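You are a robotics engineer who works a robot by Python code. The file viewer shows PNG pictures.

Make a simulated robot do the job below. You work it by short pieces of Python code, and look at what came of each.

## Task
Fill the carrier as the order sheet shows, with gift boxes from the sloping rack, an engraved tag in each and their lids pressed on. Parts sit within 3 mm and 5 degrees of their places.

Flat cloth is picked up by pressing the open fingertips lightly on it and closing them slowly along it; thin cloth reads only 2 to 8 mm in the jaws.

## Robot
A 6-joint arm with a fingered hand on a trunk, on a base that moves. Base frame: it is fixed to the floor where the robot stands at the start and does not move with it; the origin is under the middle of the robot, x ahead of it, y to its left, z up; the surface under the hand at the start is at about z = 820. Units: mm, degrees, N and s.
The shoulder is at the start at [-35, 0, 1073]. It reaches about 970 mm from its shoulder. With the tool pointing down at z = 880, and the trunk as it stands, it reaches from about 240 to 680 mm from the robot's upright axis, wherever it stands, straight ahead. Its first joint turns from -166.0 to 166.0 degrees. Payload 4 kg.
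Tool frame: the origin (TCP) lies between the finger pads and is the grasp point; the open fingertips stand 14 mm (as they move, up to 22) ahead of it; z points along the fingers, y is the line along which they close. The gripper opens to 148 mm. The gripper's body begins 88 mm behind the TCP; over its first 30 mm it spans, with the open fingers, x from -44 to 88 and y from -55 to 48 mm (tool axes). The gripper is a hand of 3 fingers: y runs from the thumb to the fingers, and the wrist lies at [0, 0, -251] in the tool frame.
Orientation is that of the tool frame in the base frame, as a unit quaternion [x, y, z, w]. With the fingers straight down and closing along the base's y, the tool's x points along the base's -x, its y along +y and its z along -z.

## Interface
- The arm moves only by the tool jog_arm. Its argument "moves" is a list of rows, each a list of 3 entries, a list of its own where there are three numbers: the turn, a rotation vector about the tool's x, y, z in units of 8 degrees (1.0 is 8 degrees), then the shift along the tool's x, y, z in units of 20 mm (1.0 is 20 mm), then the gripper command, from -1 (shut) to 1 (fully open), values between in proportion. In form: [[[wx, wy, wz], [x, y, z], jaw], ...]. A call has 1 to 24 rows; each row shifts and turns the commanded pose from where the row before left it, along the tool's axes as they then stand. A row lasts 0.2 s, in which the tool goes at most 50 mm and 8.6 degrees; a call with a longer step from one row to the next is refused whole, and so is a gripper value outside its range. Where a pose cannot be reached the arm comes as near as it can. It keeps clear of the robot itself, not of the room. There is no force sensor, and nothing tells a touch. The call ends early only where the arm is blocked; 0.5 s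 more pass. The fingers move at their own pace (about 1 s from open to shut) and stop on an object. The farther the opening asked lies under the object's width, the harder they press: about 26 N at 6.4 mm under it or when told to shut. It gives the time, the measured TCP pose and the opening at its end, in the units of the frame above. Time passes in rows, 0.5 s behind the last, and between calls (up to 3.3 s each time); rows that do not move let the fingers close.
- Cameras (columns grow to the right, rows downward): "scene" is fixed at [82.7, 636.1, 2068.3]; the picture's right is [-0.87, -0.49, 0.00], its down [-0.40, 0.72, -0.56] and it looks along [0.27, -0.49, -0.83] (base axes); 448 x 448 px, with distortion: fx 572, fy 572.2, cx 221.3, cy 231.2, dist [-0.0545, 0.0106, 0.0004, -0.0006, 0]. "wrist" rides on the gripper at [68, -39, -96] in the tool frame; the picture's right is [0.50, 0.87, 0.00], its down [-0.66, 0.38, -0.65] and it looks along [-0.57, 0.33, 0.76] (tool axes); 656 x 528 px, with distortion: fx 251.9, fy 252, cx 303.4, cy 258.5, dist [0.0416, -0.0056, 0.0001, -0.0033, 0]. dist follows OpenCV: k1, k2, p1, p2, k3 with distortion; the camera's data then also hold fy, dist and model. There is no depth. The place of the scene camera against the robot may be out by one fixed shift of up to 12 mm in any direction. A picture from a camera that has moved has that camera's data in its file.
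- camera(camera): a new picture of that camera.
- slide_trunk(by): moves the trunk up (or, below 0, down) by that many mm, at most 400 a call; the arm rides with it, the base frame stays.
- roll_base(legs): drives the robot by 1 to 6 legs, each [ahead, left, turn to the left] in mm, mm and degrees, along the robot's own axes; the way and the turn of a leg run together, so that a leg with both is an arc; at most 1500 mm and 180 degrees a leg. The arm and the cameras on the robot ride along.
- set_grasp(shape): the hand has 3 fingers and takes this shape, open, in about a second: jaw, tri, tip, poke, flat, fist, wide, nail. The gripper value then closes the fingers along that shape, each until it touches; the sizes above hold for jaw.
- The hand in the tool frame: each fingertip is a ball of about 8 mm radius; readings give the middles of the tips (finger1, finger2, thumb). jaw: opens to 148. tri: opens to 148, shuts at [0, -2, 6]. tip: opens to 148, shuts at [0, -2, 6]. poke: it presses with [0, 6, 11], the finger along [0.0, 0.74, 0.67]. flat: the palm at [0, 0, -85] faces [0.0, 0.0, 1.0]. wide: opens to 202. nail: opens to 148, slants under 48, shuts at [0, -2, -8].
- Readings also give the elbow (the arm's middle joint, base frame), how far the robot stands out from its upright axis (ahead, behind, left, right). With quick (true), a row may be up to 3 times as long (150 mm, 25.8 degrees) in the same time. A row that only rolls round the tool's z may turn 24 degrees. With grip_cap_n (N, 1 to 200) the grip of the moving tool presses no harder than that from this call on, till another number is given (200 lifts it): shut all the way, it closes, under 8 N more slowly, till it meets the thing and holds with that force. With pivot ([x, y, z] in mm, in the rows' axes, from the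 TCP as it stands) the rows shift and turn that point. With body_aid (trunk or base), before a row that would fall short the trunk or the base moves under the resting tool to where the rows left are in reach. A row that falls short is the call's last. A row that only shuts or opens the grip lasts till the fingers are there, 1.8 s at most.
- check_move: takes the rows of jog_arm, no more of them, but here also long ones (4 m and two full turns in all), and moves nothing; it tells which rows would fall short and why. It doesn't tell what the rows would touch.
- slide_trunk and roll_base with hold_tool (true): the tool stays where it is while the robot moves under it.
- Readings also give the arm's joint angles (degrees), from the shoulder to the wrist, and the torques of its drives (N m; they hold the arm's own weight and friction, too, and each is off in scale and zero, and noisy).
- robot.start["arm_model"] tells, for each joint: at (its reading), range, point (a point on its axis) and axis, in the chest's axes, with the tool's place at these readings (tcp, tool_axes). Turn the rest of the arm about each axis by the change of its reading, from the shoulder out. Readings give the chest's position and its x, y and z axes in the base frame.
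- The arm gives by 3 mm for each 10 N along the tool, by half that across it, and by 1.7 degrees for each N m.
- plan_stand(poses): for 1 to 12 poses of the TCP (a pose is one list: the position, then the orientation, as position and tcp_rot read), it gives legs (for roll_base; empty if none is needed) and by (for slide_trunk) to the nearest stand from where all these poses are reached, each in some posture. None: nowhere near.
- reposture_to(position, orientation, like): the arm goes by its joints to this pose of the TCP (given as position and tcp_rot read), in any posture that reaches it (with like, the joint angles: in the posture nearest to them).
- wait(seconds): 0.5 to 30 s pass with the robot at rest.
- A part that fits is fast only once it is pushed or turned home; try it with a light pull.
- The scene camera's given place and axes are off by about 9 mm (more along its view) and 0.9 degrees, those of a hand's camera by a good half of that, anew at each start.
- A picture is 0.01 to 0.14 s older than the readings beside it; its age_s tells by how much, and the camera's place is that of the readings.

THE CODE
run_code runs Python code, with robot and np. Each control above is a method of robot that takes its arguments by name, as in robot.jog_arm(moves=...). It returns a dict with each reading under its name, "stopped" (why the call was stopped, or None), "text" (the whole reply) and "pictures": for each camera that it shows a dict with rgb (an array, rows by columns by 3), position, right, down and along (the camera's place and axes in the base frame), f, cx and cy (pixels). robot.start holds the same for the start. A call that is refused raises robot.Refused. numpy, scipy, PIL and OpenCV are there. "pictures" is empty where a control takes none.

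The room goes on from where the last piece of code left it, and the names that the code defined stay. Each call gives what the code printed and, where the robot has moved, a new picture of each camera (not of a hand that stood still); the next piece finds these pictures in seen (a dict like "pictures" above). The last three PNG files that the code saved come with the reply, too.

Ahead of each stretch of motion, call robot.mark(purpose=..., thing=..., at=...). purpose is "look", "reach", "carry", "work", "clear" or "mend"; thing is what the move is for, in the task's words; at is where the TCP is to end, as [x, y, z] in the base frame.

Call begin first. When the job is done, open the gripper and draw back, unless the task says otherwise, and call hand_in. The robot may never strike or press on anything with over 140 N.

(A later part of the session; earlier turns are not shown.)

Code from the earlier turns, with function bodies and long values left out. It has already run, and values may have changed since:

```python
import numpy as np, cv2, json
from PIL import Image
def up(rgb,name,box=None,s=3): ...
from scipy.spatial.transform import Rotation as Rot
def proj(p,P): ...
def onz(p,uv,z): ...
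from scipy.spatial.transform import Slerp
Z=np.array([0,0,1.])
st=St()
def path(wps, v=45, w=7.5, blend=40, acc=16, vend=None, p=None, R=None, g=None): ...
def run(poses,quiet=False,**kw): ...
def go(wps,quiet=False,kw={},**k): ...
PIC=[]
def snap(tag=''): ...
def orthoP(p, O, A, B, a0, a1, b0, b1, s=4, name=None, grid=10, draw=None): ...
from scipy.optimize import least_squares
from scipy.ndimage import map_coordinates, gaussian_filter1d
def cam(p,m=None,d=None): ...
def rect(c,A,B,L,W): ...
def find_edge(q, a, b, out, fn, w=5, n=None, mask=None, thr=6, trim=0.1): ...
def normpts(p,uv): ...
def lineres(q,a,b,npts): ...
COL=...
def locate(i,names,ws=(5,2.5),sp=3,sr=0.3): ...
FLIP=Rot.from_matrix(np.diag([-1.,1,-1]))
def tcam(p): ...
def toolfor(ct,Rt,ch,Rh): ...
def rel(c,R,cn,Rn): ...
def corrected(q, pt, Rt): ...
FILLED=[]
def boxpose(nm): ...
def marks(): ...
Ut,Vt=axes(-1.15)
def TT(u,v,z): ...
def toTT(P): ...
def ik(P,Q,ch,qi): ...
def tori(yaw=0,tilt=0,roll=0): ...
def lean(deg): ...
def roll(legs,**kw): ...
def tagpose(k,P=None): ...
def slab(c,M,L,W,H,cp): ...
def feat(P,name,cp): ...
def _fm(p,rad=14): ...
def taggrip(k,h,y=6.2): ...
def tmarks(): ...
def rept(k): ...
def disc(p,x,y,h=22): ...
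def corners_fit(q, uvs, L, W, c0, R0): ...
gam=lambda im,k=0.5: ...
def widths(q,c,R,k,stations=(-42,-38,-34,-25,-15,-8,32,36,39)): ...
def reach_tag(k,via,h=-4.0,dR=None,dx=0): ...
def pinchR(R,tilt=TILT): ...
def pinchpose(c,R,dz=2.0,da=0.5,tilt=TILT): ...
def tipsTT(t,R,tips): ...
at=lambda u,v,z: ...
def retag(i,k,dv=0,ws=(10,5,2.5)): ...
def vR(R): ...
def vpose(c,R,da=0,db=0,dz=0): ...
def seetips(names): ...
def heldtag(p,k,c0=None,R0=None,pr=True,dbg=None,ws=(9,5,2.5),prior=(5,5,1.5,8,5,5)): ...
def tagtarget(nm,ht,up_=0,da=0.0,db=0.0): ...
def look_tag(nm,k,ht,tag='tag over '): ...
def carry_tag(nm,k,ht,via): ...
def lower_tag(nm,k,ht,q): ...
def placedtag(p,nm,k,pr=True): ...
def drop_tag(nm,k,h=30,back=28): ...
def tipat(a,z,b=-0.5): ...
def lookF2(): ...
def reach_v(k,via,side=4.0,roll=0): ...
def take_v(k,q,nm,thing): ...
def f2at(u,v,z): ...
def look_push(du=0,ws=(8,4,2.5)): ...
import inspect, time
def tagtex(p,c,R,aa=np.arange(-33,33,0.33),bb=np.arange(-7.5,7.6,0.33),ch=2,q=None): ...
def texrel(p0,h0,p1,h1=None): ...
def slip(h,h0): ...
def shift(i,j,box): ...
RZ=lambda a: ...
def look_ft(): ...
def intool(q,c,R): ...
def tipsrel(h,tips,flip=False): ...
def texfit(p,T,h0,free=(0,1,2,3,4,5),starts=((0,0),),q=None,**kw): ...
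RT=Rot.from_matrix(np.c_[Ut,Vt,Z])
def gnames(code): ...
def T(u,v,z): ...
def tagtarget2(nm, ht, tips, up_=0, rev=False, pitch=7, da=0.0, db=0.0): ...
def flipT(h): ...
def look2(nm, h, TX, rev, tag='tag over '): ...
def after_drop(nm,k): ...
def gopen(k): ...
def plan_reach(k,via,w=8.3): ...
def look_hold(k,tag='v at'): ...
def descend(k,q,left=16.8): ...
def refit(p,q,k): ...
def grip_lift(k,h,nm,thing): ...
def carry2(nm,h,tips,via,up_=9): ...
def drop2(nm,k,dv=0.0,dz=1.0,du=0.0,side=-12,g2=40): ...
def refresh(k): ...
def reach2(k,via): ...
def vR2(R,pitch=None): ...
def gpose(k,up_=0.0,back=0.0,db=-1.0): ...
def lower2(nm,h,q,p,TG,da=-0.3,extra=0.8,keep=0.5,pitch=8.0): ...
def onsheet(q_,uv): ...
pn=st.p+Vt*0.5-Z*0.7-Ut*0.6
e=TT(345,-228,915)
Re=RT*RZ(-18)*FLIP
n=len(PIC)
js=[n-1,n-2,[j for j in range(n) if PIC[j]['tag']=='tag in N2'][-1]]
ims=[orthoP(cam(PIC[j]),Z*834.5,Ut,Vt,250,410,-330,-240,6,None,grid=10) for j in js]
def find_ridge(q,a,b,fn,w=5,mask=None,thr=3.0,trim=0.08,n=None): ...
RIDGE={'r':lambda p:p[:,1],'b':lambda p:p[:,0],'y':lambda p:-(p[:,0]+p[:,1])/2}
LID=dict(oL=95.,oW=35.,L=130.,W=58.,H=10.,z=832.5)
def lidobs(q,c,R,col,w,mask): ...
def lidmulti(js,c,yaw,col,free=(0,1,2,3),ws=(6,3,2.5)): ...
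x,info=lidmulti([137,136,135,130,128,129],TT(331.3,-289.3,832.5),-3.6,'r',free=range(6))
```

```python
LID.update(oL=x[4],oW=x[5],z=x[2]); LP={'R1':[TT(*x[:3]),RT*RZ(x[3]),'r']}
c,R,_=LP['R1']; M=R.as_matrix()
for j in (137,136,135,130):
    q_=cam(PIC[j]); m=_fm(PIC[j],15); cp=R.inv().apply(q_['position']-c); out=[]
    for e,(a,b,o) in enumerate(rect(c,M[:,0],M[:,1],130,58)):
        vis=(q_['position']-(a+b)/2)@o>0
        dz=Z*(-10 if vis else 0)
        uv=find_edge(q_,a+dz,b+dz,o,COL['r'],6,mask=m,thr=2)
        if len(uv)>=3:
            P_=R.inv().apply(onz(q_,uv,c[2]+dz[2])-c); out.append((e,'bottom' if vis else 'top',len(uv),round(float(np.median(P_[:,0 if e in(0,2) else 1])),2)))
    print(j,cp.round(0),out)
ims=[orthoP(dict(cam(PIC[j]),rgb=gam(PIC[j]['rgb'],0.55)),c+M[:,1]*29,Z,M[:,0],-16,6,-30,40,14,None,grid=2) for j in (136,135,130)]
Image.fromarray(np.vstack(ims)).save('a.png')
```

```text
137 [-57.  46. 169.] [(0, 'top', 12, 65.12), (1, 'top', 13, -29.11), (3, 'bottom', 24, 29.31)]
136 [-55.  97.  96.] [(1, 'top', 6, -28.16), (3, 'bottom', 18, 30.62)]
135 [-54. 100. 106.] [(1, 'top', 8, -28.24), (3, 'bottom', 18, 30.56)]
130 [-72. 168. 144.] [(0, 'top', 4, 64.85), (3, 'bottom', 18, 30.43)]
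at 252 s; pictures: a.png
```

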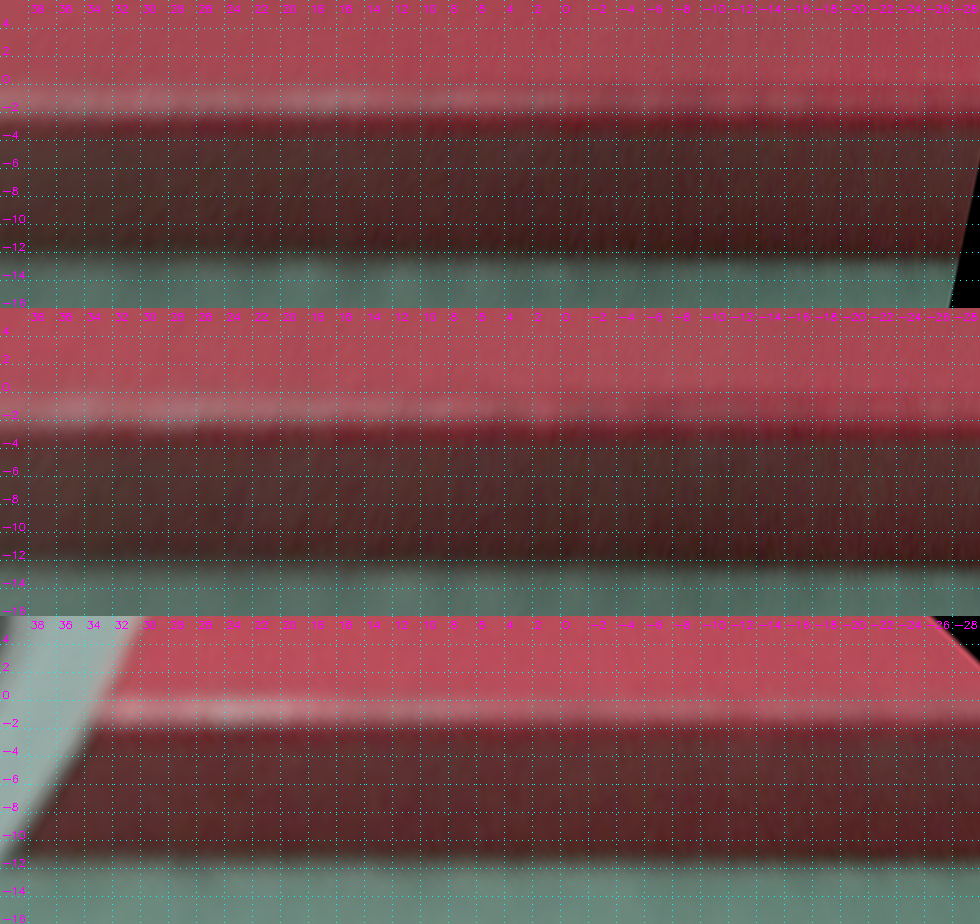

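```python
LID.update(L=131.4,W=59.4,H=11.5)
def fitlid(q,c,R,col,mask,prior=(5,5,3,3,3,5),ws=(9,4,2.5),dbg=None):
    x=np.zeros(6); pr=np.array(prior,float)
    P=lambda x:(c+R.apply(x[:3]),R*Rot.from_rotvec(x[3:],degrees=True))
    def E(x): cc,RR=P(x); M=RR.as_matrix(); return rect(cc,M[:,0],M[:,1],LID['oL'],LID['oW'])
    for w in ws:
        cc,RR=P(x); M=RR.as_matrix(); ob=[]
        for j,(a,b,o) in enumerate(E(x)):
            uv=find_ridge2(q,a,b,o,RIDGE[col],w,mask,thr=2.0 if col=='y' else 5)
            if len(uv)>=3: ob.append((j,normpts(q,uv),uv))
        sg=0.4 if w<3 else 1.5
        def f(x,raw=False):
            e=E(x); r=[lineres(q,e[j][0],e[j][1],n_) for j,n_,_ in ob]
            if raw: return r
            return np.concatenate([np.sign(v)*np.sqrt(np.log1p((v/sg)**2))*np.sqrt(12/len(v)) for v in r]+[x/pr])
        x=least_squares(f,x).x
    info=[(j,len(v),round(float(np.median(abs(v))),2)) for (j,_,_),v in zip(ob,f(x,True))]
    if dbg:
        s=2; im=cv2.resize(q['rgb'],None,fx=s,fy=s,interpolation=cv2.INTER_CUBIC); cc,RR=P(x); M=RR.as_matrix()
        for e in rect(cc-M[:,2]*0.6,M[:,0],M[:,1],LID['L']-1.2,LID['W']-1.2):
            uv=proj(q,np.linspace(e[0],e[1],12)); uv=uv[uv[:,0]>-1000]
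            if len(uv)>1: cv2.polylines(im,[(((uv+0.5)*s-0.5)*16).astype(np.int32)],False,(0,255,0),1,cv2.LINE_AA,4)
        for _,_,uvs in ob:
            for uv in uvs: cv2.circle(im,tuple(((uv+0.5)*s-0.5).round().astype(int).tolist()),2,(255,0,255),-1)
        Image.fromarray(im[:760]).save(dbg)
    return P(x)+(info,)
def find_ridge2(q,a,b,o,fn,w=5,mask=None,thr=3.0,trim=0.06):
    n=int(np.clip(np.linalg.norm(b-a)/2.8,6,34)); t=np.linspace(trim,1-trim,n)[:,None]; P=a*(1-t)+b*t
    uv=proj(q,P); tg=proj(q,P+(b-a)*0.005)-uv; tg/=np.linalg.norm(tg,axis=1)[:,None]+1e-9; nr=np.c_[-tg[:,1],tg[:,0]]
    px=np.abs(np.sum((proj(q,P+o)-uv)*nr,1))
    H,Wd=q['rgb'].shape[:2]; m=6; ok=(uv[:,0]>m)&(uv[:,0]<Wd-m-1)&(uv[:,1]>m)&(uv[:,1]<H-m-1); res=[]; s=np.arange(-w-8,w+8.01,0.25)
    for i in np.where(ok)[0]:
        if mask is not None and mask[int(uv[i,1]),int(uv[i,0])]: continue
        G=uv[i]+s[:,None,None]*nr[i]+np.array([-1,0,1.])[None,:,None]*tg[i]
        pr=cv2.remap(q['rgb'],G[...,0].astype(np.float32),G[...,1].astype(np.float32),cv2.INTER_LINEAR,borderMode=cv2.BORDER_REPLICATE).astype(float).mean(1)
        sg=max(0.9,0.6*px[i])*4; y=fn(pr); d=-gaussian_filter1d(y-y.mean(),sg,order=2)*sg*sg; j=32+np.argmax(d[32:-32])
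        if d[j]<thr or j in(32,len(d)-33): continue
        off=0.5*(d[j-1]-d[j+1])/(d[j-1]-2*d[j]+d[j+1]-1e-9); res.append(uv[i]+nr[i]*(s[j]+off*0.25))
    return np.array(res).reshape(-1,2)
LNAME={'r':'red lid','y':'yellow lid','b':'blue lid'}
def lgrip(c,R,up_=0.0): return c+R.apply([28.2,0,2.4+up_]),vR2(R,0)
def look_lid(L,loc=True,ws=(12,5,2.5),prior=(6,6,1.0,0.3,0.3,5)):
    p=snap('lid '+L); p['filled']=list(FILLED); q=locate(len(PIC)-1,marks(),sp=1.0,sr=0.15) if loc else cam(p)
    c,R,col=LP[L]; c,R,info=fitlid(q,c,R,col,_fm(p,12),prior=prior,ws=ws,dbg='a.png'); LP[L][:2]=c,R; h=intool(q,c,R)
    print(L,toTT(c).round(1),(RT.inv()*R).as_rotvec(degrees=True).round(2),info); print('TCP in lid',R.inv().apply(q['t']-c).round(2),'tips',tipsrel(h,p['tips']),'true-cmd',toTT(q['t']-st.p).round(2))
    return p,q,h
pp,RR=lgrip(*LP['R1'][:2]); robot.mark(purpose='reach',thing='red lid',at=pp.round().tolist())
go([(pp+Z*42,RR,82),(pp+Z*19,RR,82,14)],True,v=30,blend=25,vend=3)
p,q,h=look_lid('R1')
```

```text
R1 [ 331.1 -290.7  833.1] [-0.01  0.06 -3.56] [(0, 12, 0.01), (1, 33, 0.05), (3, 33, 0.04)]
TCP in lid [25.4   1.38 19.73] tips [[1.4, 44.1, 13.5], [74.2, 1.0, 13.5], [0.7, -40.8, 13.7]] true-cmd [-2.95  1.7  -1.02]
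at 254 s; pictures: scene, wrist, a.png
```

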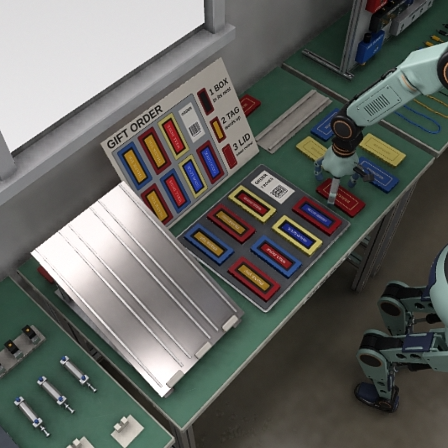

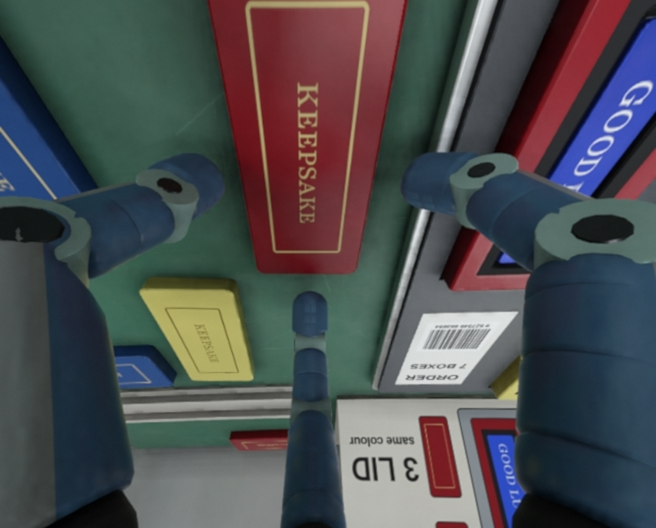

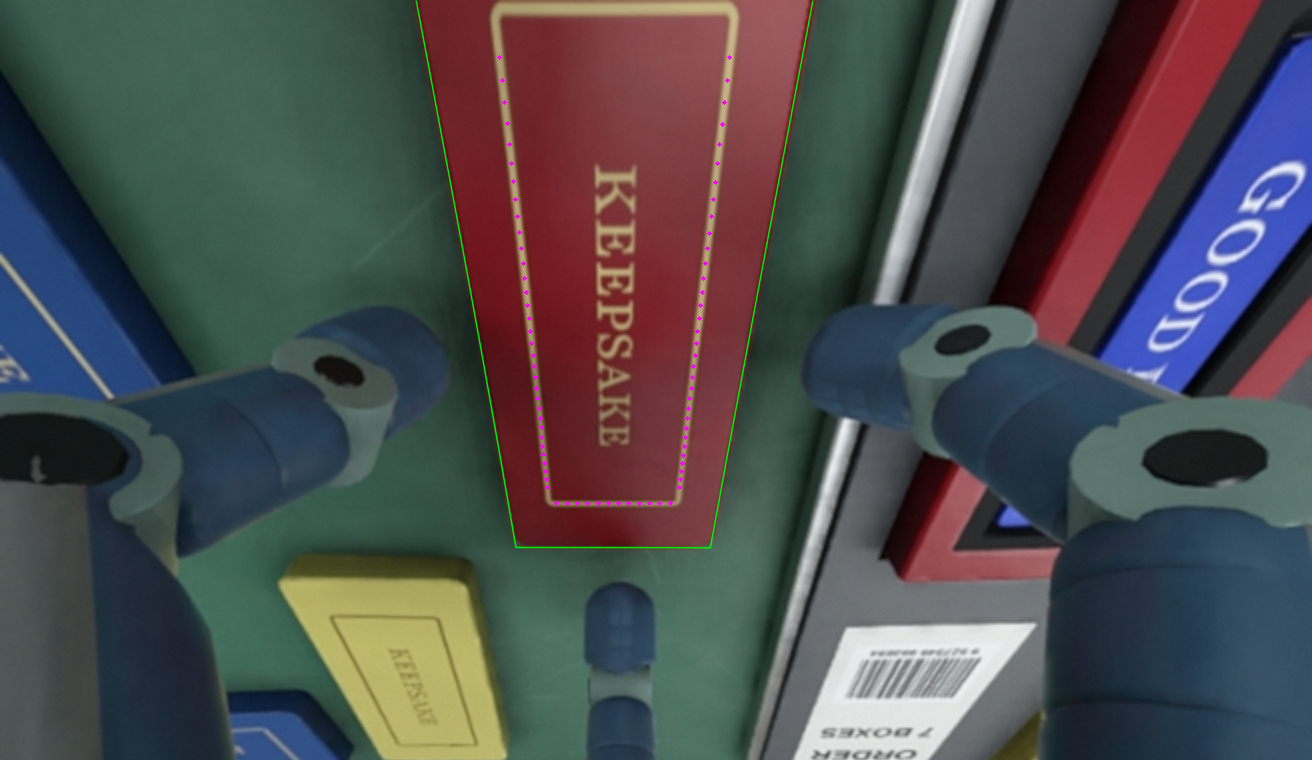

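```python
def lid_down(L,q,keep=0.25,dz=0.0):
    pp,RR=corrected(q,*lgrip(*LP[L][:2],up_=dz)); e=q['t']-st.p; pp=pp+keep*np.array([e[0],e[1],0])
    go([(pp+Z*10,RR,st.g,8),(pp,RR,st.g,5)],True,blend=3,vend=2); print(st.last['joint torques'],st.last['fingertips'])
    return look_lid(L,ws=(6,2.5))
p,q,h=lid_down('R1',q)
```

```text
[0.07, -15.06, 0.12, -3.95, 0.05, -0.06, 0.01] [[42.2, 25.0, 6.2], [-41.6, 24.4, 6.5], [0.3, -48.9, 6.1]]
R1 [ 331.1 -290.6  833.3] [-0.03  0.13 -3.58] [(0, 12, 0.01), (1, 33, 0.05), (3, 33, 0.04)]
TCP in lid [27.45 -0.06  2.76] tips [[3.4, 42.7, -3.5], [75.7, 0.3, -3.9], [2.7, -42.3, -3.1]] true-cmd [-2.98  1.26 -0.42]
at 255 s; pictures: scene, wrist, a.png
```

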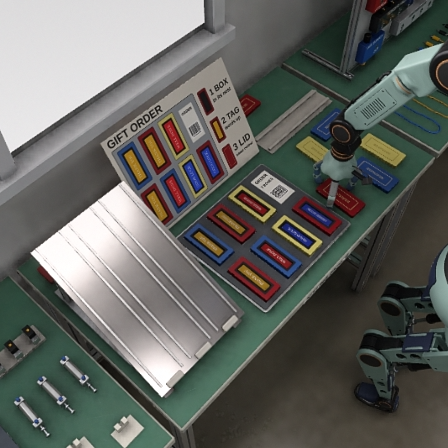

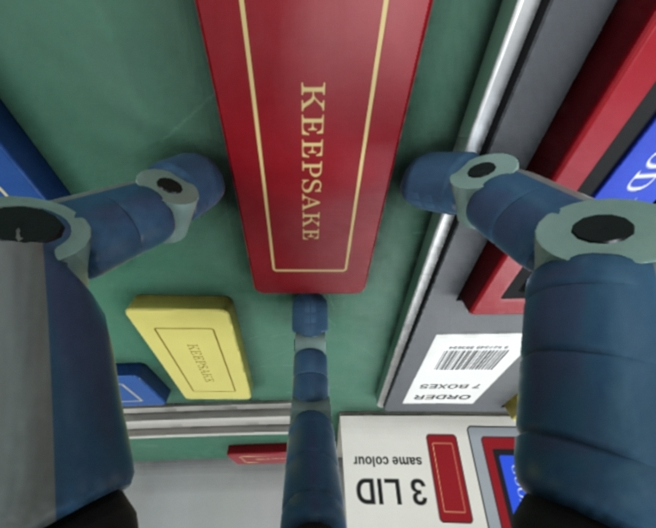

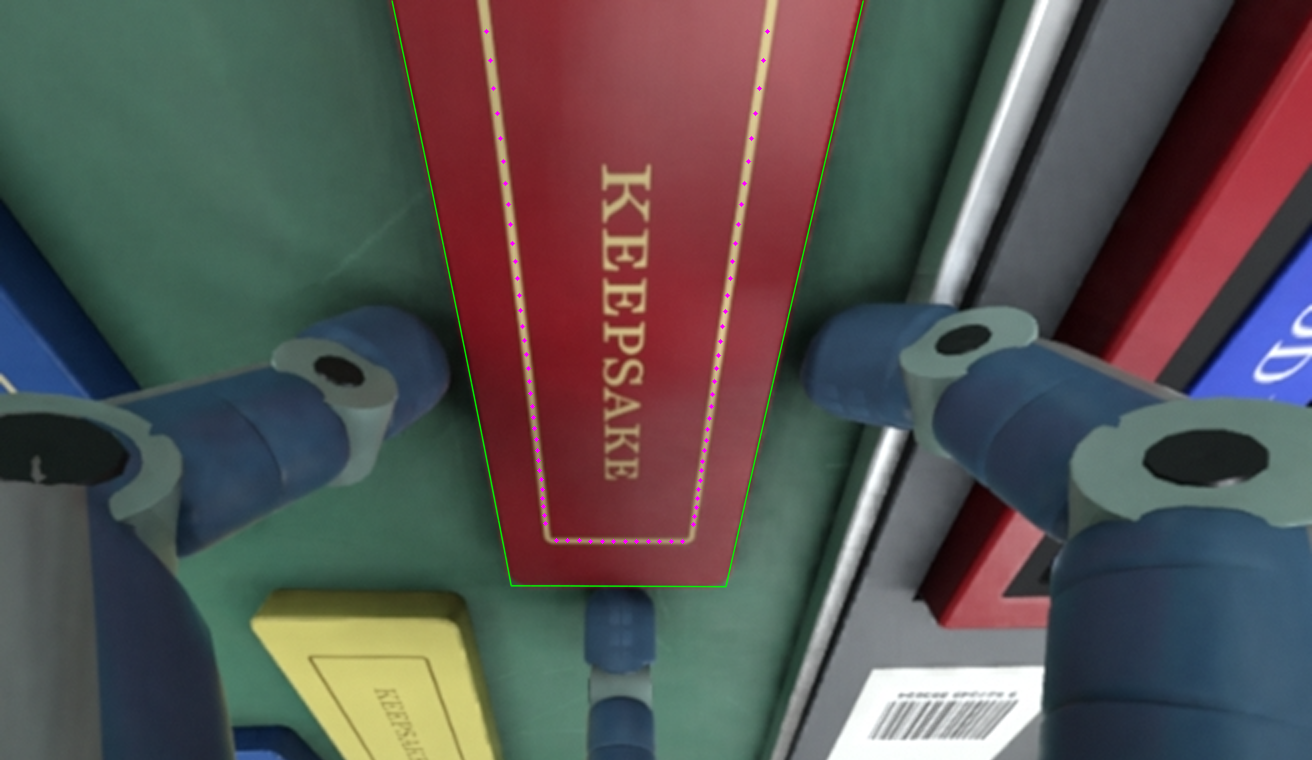

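```python
def heldlid(p,col,h,ws=(9,4,2.5)):
    c,R,info=fitlid(tcam(p),h[0],h[1],col,_fm(p,12),prior=(5,5,5,4,4,5),ws=ws,dbg='a.png')
    d,a=rel(c,R,*h); print('in hand moved',d,a,info,'tips',tipsrel((c,R),p['tips']))
    assert len(info)>=3 and max(e for _,_,e in info)<0.45,'bad fit'
    return c,R
def lid_lift(L,h,nm,shift=None,cap=12,lift=None):
    col=LP[L][2]; pn=st.p+(0 if shift is None else shift)
    r=run(([] if shift is None else [(pn,st.R,st.g)])+[(pn,st.R,0)],True,grip_cap_n=cap); print(r['grip_width'],r['fingertips'])
    p=snap('lid grip'); h=heldlid(p,col,h); assert max(t[2] for t in tipsrel(h,p['tips']))<-0.8
    robot.mark(purpose='carry',thing=LNAME[col],at=(boxpose(nm)[0]+Ut*28+Z*5).round().tolist())
    r=run([(st.p+v_,st.R,0) for v_ in (lift or (Z*2.5,Z*8,Z*16))],True)
    p=snap('lid lift'); h=heldlid(p,col,h,ws=(5,2.5)); return h,p
h,p=lid_lift('R1',h,'N3',Ut*0.7-Z*0.5)
```

```text
62.3 [[34.8, 23.3, 6.5], [-30.0, 17.0, 4.7], [-0.3, -38.7, 6.1]]
in hand moved [-0.    1.55  1.17] [ 0.1  -0.25 -0.12] [(1, 32, 0.05), (3, 32, 0.04)] tips [[8.8, 35.9, -5.1], [61.9, -1.8, -3.5], [8.4, -35.3, -4.3]]
Traceback (most recent call last):
  File "code162", line 13, in <module>
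    h,p=lid_lift('R1',h,'N3',Ut*0.7-Z*0.5)
        ~~~~~~~~^^^^^^^^^^^^^^^^^^^^^^^^^^
  File "code162", line 9, in lid_lift
    p=snap('lid grip'); h=heldlid(p,col,h); assert max(t[2] for t in tipsrel(h,p['tips']))<-0.8
                          ~~~~~~~^^^^^^^^^
  File "code162", line 4, in heldlid
    assert len(info)>=3 and max(e for _,_,e in info)<0.45,'bad fit'
           ^^^^^^^^^^^^^^^^^^^^^^^^^^^^^^^^^^^^^^^^^^^^^^
AssertionError: bad fit
at 256 s; pictures: scene, wrist, a.png
```

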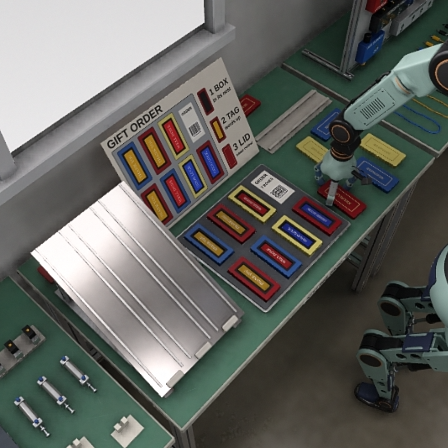

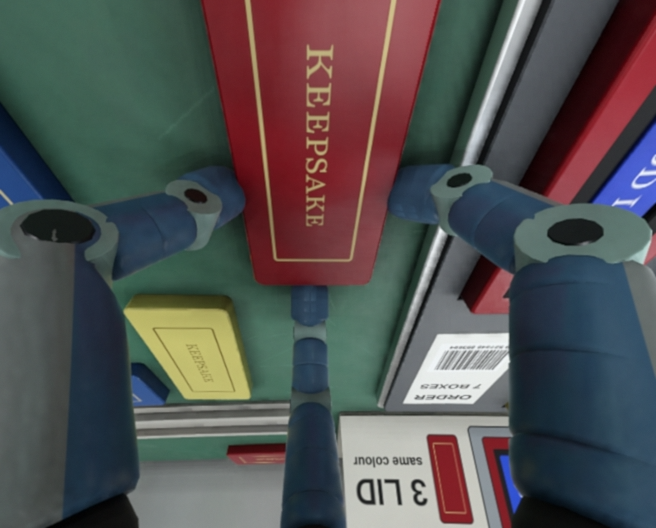

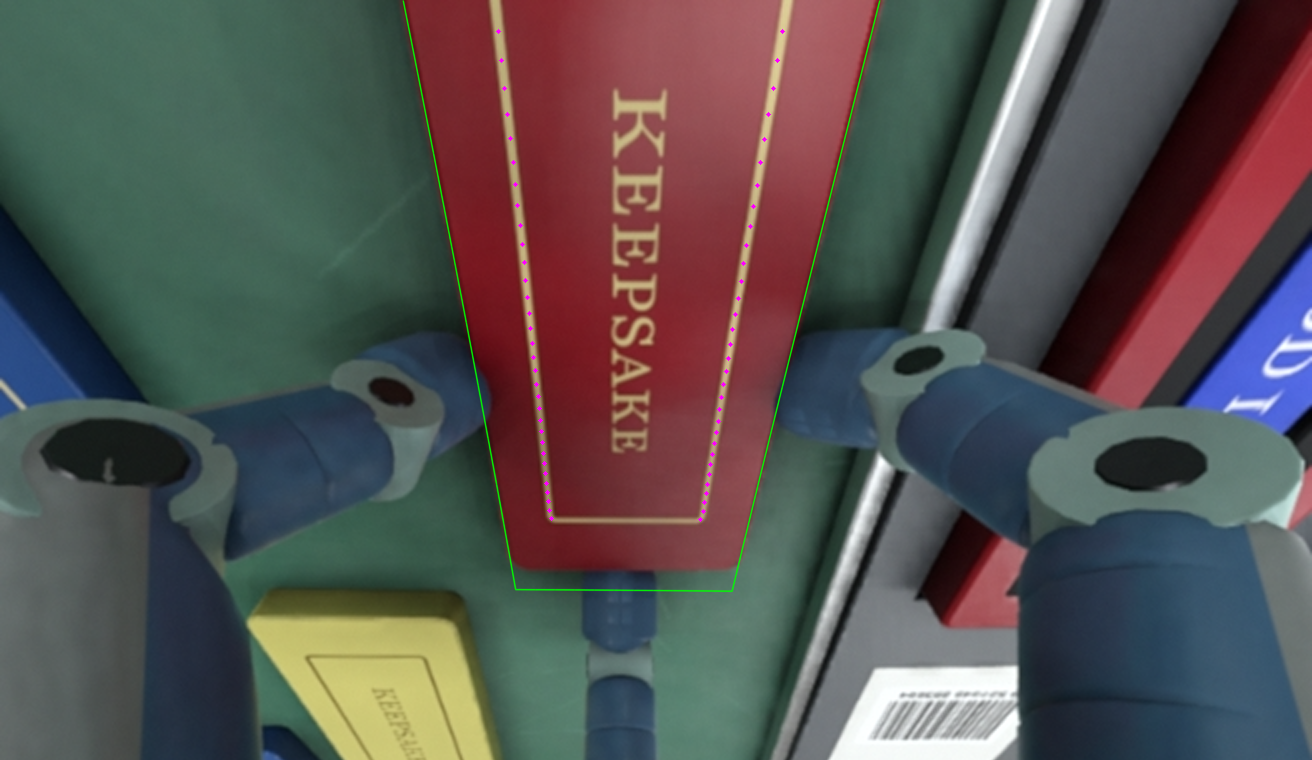

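```python
def heldlid(p,col,h,ws=(9,4,2.5),tries=(0,-4,-8,4)):
    for a_ in tries:
        c,R,info=fitlid(tcam(p),h[0]+h[1].apply([a_,0,0]),h[1],col,_fm(p,12),prior=(5,5,5,4,4,5),ws=ws,dbg='a.png')
        ok=len(info)>=3 and max(e for _,_,e in info)<0.3 and min(n_ for _,n_,_ in info)>=8
        if ok: break
    d,a=rel(c,R,*h); print('in hand moved',d,a,info,'tips',tipsrel((c,R),p['tips']))
    assert ok,'bad fit'
    return c,R
p=PIC[-1]; h=heldlid(p,'r',h,tries=(-7,))
robot.mark(purpose='carry',thing='red lid',at=(boxpose('N3')[0]+Ut*34+Z*5).round().tolist())
r=run([(st.p+v_,st.R,0) for v_ in (Z*2.5,Z*8,Z*18,Z*30)],True); print(r['fingertips'])
p=snap('lid lift'); h=heldlid(p,'r',h,ws=(5,2.5))
```

```text
in hand moved [-8.04  1.58  1.16] [-0.06 -0.29 -0.13] [(0, 12, 0.0), (1, 30, 0.04), (3, 30, 0.04)] tips [[16.9, 36.0, -5.1], [69.9, -1.8, -3.5], [16.4, -35.3, -4.5]]
[[35.9, 20.1, 6.5], [-25.1, 15.5, 3.7], [0.0, -37.8, 6.0]]
in hand moved [-7.66 -1.32  0.05] [-0.1  -1.55  2.17] [(0, 12, 0.04), (1, 27, 0.05), (3, 27, 0.04)] tips [[23.2, 34.2, -5.6], [72.5, -2.1, -4.5], [22.9, -33.9, -5.1]]
at 257 s; pictures: scene, wrist, a.png
```

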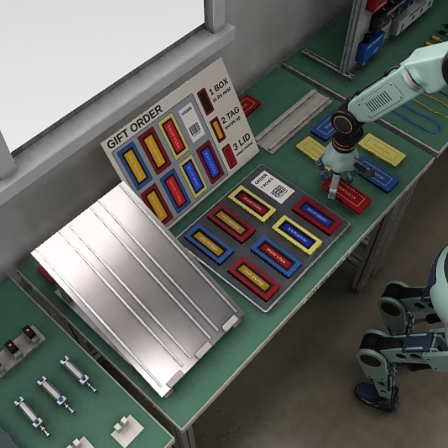

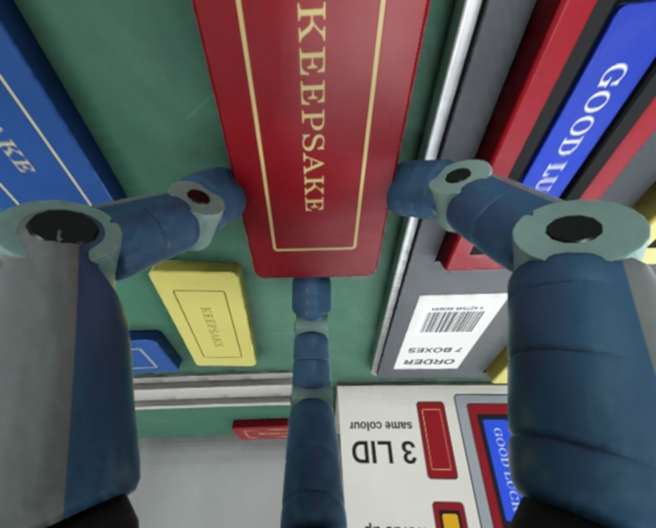

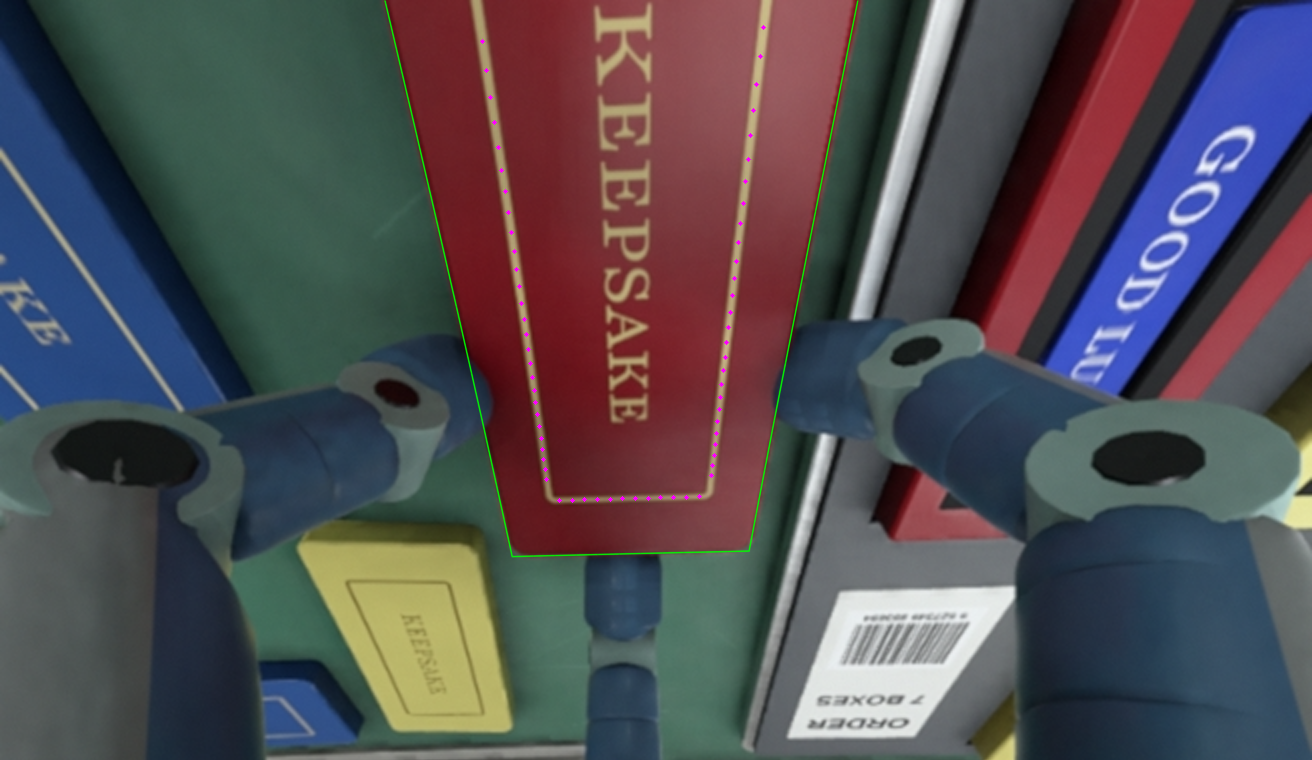

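```python
def lidtarget(nm,h,top,da=0.0,db=0.0,pitch=0.0,rev=False):
    c,R=boxpose(nm); R=R*RZ(180) if rev else R
    return toolfor(c+R.apply([da,db,top]),R*Rot.from_euler('y',-pitch,degrees=True),*h)
def look_over(nm,col,h,rev=False):
    p=snap('lid over '+nm); h=heldlid(p,col,h,ws=(6,2.5)); p['held']=h+(LID['L'],LID['W'],LID['H']); p['filled']=list(FILLED)
    q=locate(len(PIC)-1,[m_ for m_ in marks() if m_!='p'+nm],sp=1.5,sr=0.2); c,R=boxpose(nm); R=R*RZ(180) if rev else R; cw,Rw=q['t']+q['R'].apply(h[0]),q['R']*h[1]
    print('lid vs box',rel(cw,Rw,c,R),'ends',[R.inv().apply(cw+Rw.apply([a,0,0])-c).round(1).tolist() for a in (65,-65)],'true-cmd',toTT(q['t']-st.p).round(2),(q['R']*st.R.inv()).as_rotvec(degrees=True).round(2),st.last['joint torques'])
    return h,q,p
pp,RR=lidtarget('N3',h,11.5+7)
go([(st.p+Z*12+Vt*12,st.R,0),(pp+Z*8,RR,0),(pp,RR,0,8)],True,v=26,blend=14,acc=10,kw=dict(grip_cap_n=6)); print(st.last['fingertips'])
h,q,p=look_over('N3','r',h)
```

```text
[[35.9, 22.7, 5.4], [-27.8, 14.6, 5.0], [0.0, -37.8, 6.0]]
in hand moved [ 0.76  0.88 -0.26] [-0.28 -0.47 -0.89] [(0, 12, 0.02), (1, 28, 0.04), (3, 27, 0.04)] tips [[23.2, 35.9, -4.3], [73.5, -3.9, -6.2], [22.6, -34.4, -5.2]]
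lid vs box (array([ 0.06,  2.23, 16.8 ]), array([-0.16, -0.51, -1.31])) ends [[65.0, 0.7, 17.4], [-64.9, 3.7, 16.2]] true-cmd [-0.71  1.05 -1.42] [ 0.1  -0.06 -0.42] [0.13, -16.45, 0.09, -4.73, 0.14, 0.01, 0.0]
at 259 s; pictures: scene, wrist, a.png
```

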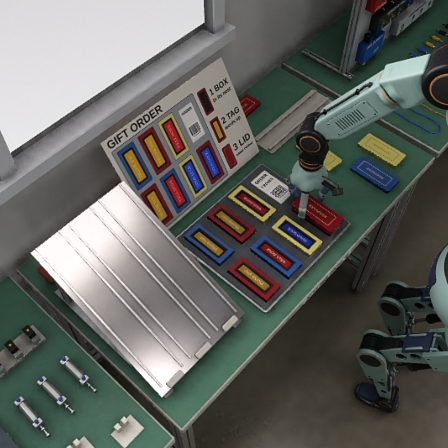

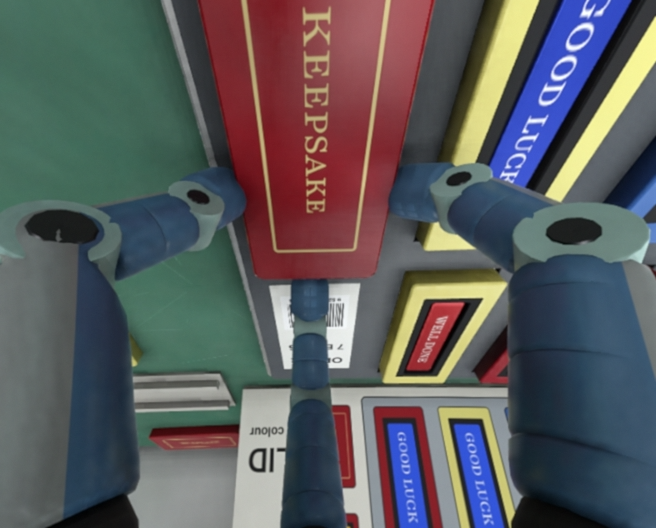

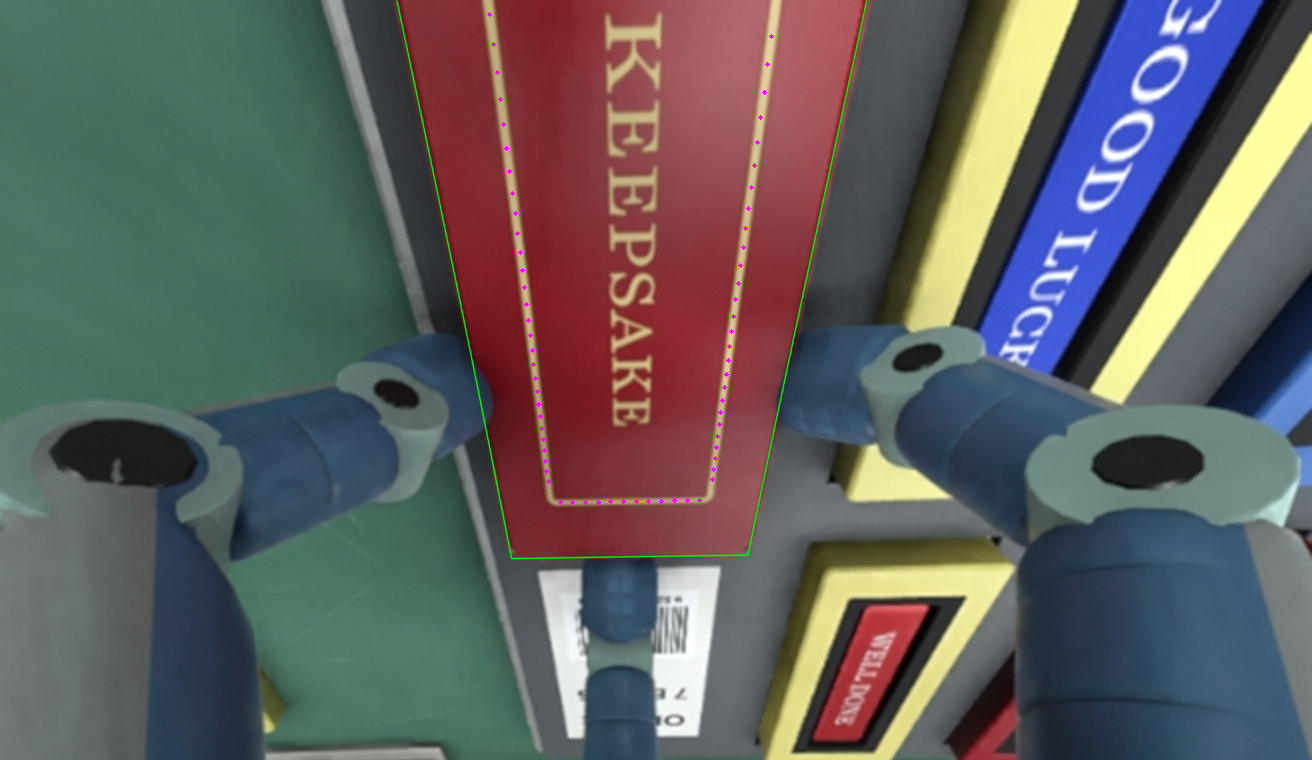

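```python
def lid_to(nm,col,h,q,top,rev=False,via=None,**k):
    pp,RR=corrected(q,*lidtarget(nm,h,top,rev=rev,**k)); print('move',toTT(pp-st.p).round(1))
    if via is None: run([(st.p+(pp-st.p)*0.6,Slerp([0,1],Rot.concatenate([st.R,RR]))([0.6])[0],0),(pp,RR,0)],True)
    else: go([(pp+Z*via,RR,0),(pp,RR,0,2.5)],True,v=3,blend=0.6,vend=1.5)
    return look_over(nm,col,h,rev)
h,q,p=lid_to('N3','r',h,q,13.0)
```

```text
move [-0.  -1.3 -4.2]
in hand moved [ 0.04  0.14 -0.15] [ 0.03 -0.37 -0.21] [(0, 12, 0.01), (1, 28, 0.03), (3, 27, 0.04)] tips [[23.0, 35.9, -4.4], [73.2, -2.7, -6.2], [22.7, -34.5, -5.2]]
lid vs box (array([-0.81, -0.22, 12.17]), array([ 0.06, -0.4 , -0.24])) ends [[64.2, -0.5, 12.6], [-65.8, 0.0, 11.7]] true-cmd [-1.57  0.66 -2.08] [ 0.12 -0.1  -0.45] [-0.27, -16.4, 0.06, -4.71, 0.04, 0.08, 0.05]
at 260 s; pictures: scene, wrist, a.png
```

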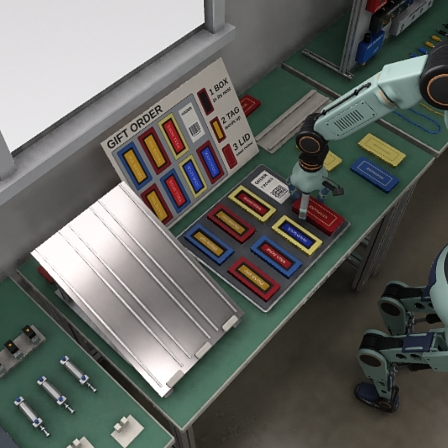

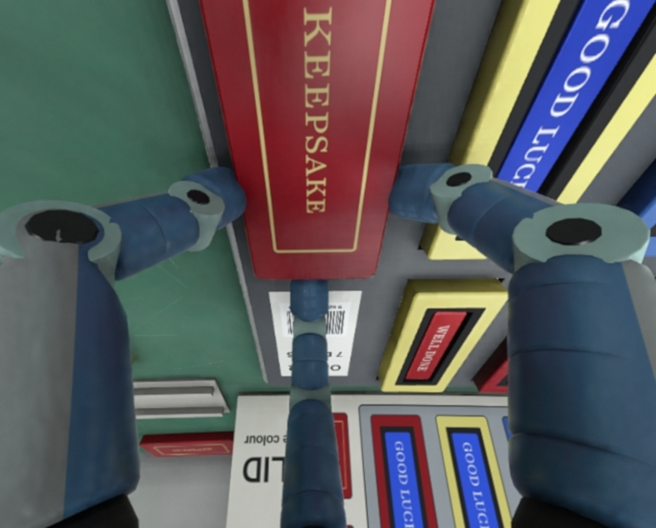

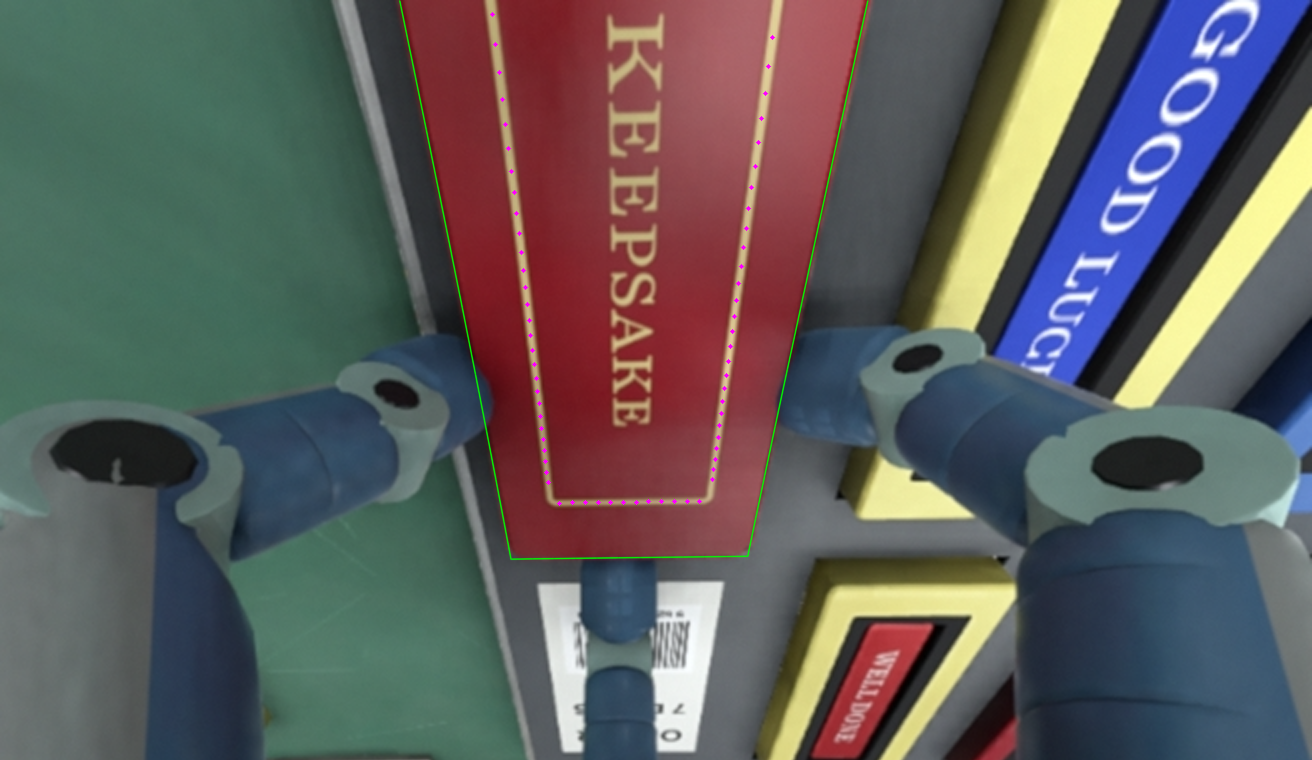

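```python
pp,RR=corrected(q,*lidtarget('N3',h,7.0,pitch=0.3)); print(toTT(pp-st.p).round(1))
run([(pp+Z*5,RR,0),(pp+Z*3.6,RR,0),(pp+Z*1.8,RR,0),(pp,RR,0)],True); print(st.last['fingertips'])
h,q,p=look_over('N3','r',h)
```

```text
[ 0.8  0.4 -5.2]
[[35.7, 22.0, 6.3], [-26.8, 15.4, 5.2], [0.0, -37.8, 6.0]]
in hand moved [ 0.12  0.08 -0.24] [-0.04 -0.58 -0.05] [(0, 12, 0.01), (1, 28, 0.04), (3, 27, 0.05)] tips [[22.6, 35.1, -5.2], [72.8, -2.6, -7.2], [22.6, -34.5, -5.2]]
lid vs box (array([-0.13,  0.22,  7.32]), array([-0.32, -0.62,  0.22])) ends [[64.9, 0.5, 8.0], [-65.1, -0.0, 6.6]] true-cmd [-1.8   1.01 -1.7 ] [-0.1   0.22 -0.18] [-0.18, -16.24, 0.01, -4.62, 0.06, 0.11, 0.01]
at 261 s; pictures: scene, wrist, a.png
```

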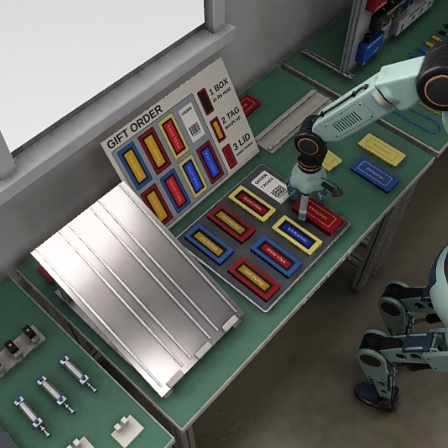

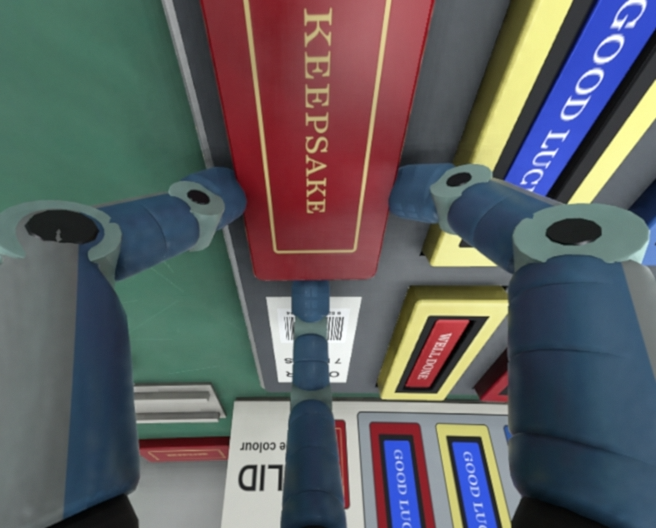

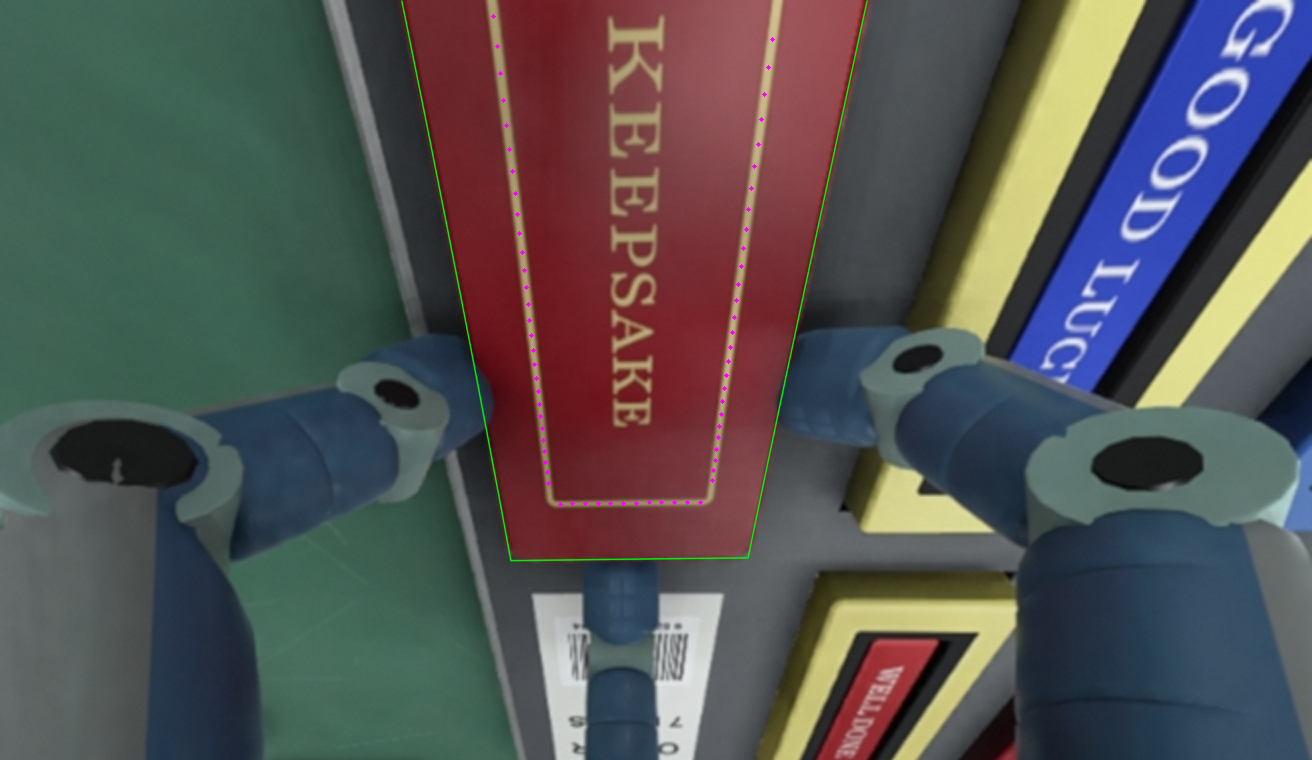

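```python
pp=st.p-Z*4.5
run([(pp+Z*3,st.R,0),(pp+Z*1.5,st.R,0),(pp,st.R,0)],True); print(st.last['fingertips'])
h,q,p=look_over('N3','r',h)
```

```text
[[35.4, 21.6, 6.4], [-26.6, 16.1, 4.3], [0.0, -37.8, 6.0]]
in hand moved [-0.02 -0.04  0.3 ] [0.03 0.71 0.07] [(0, 12, 0.01), (1, 28, 0.04), (3, 27, 0.04)] tips [[22.8, 34.6, -5.4], [73.2, -2.0, -5.7], [22.6, -34.5, -5.2]]
lid vs box (array([ 0.14, -0.17,  3.52]), array([-0.29,  0.04,  0.29])) ends [[65.1, 0.2, 3.5], [-64.9, -0.5, 3.6]] true-cmd [-1.5   0.65 -1.27] [-0.1   0.18 -0.17] [-0.22, -16.47, 0.14, -4.7, 0.03, 0.08, 0.02]
at 262 s; pictures: scene, wrist, a.png
```

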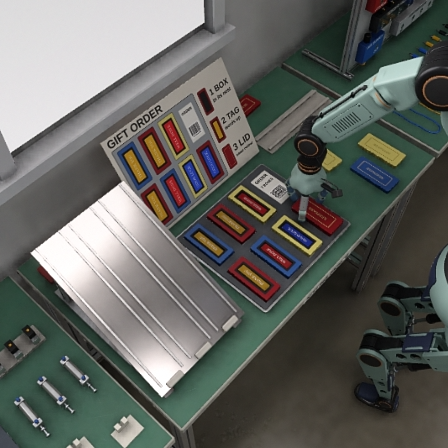

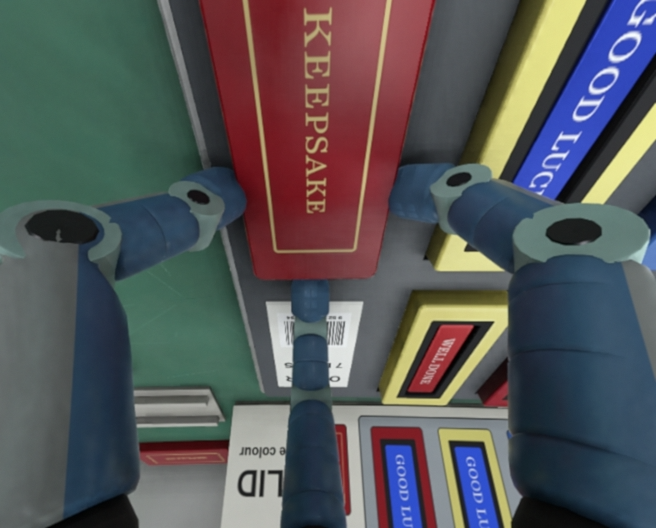

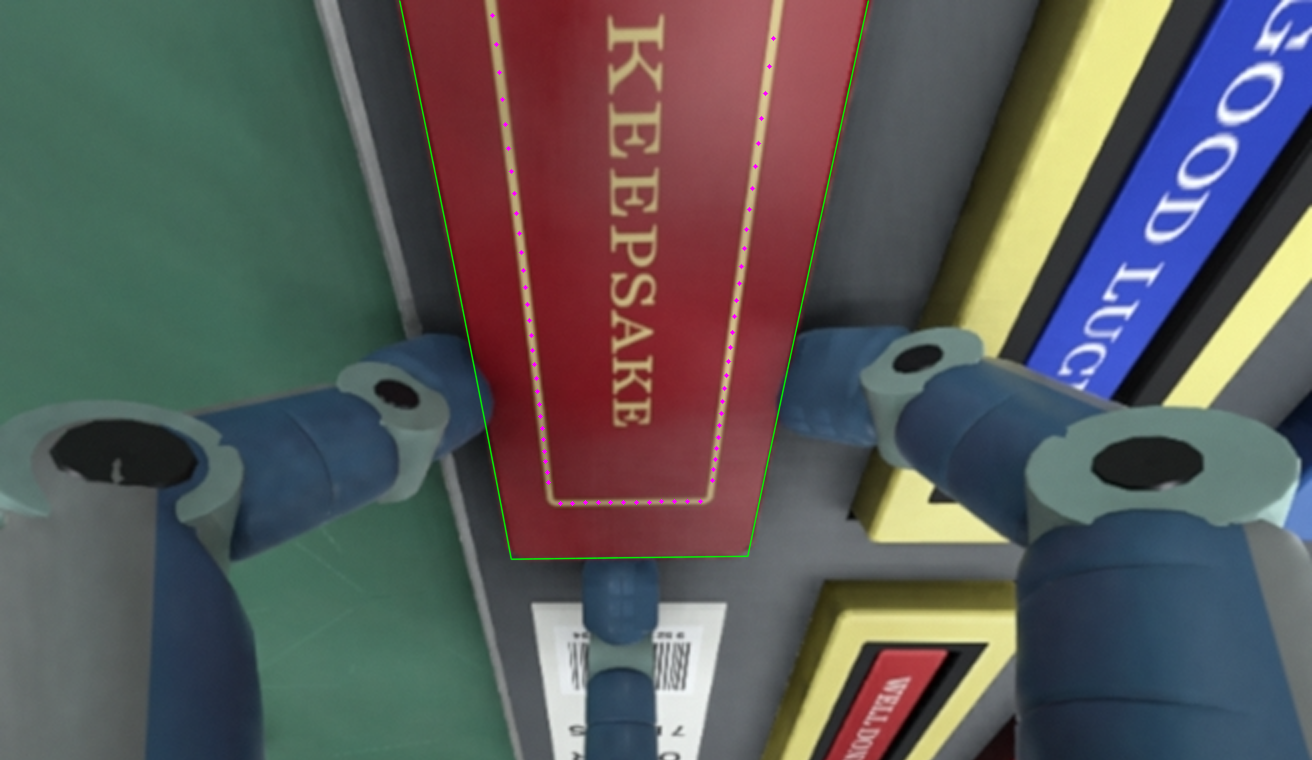

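```python
ONBOX={}
def look_on(nm,col,top=3.0,ws=(8,4,2.5),pr=True,tag='on '):
    p=snap(tag+nm); p['filled']=list(FILLED); c,R=boxpose(nm); p['held']=intool(cam(p),c+Z*top,R)+(LID['L'],LID['W'],LID['H'])
    q=locate(len(PIC)-1,[m_ for m_ in marks() if m_!='p'+nm],sp=2.0,sr=0.3)
    cw,Rw,info=fitlid(q,c+Z*top,R,col,_fm(p,12),prior=(4,4,3,2,2,4),ws=ws,dbg='a.png'); ONBOX[nm]=(cw,Rw,col)
    print(nm,'lid vs box',rel(cw,Rw,c,R),info,'TCP over lid',Rw.inv().apply(q['t']-cw).round(1),'true-cmd',toTT(q['t']-st.p).round(1),st.last['joint torques'],st.last['fingertips'])
    return p,q
c,R=boxpose('N3'); D=q['t']-st.p; Rp_=vR2(R,0); touch=c+Z*(3.5+13.7)-D*np.array([1,1,0.5])
robot.mark(purpose='work',thing='red lid',at=(touch-Z*2).round().tolist())
p0=st.p.copy()
run([(p0,st.R,78)]+path([(p0+Z*20,st.R,78,12),(touch+Z*8,Rp_,0,16),(touch+Z*2.5,Rp_,0,4)],g=78,blend=6,vend=3),True,grip_cap_n=200)
p,q=look_on('N3','r')
```

```text
N3 lid vs box (array([-0.43, -0.12,  3.63]), array([-0.22, -0.13, -0.01])) [(1, 19, 0.03), (2, 12, 0.02), (3, 21, 0.03)] TCP over lid [ 0.3  0.5 15.4] true-cmd [-1.7  1.1 -1.3] [-0.09, -13.95, 0.07, -4.99, 0.12, 0.11, -0.01] [[19.6, 10.9, 5.9], [-17.9, 10.4, 5.5], [0.6, -19.8, 6.0]]
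at 265 s; pictures: scene, wrist, a.png
```

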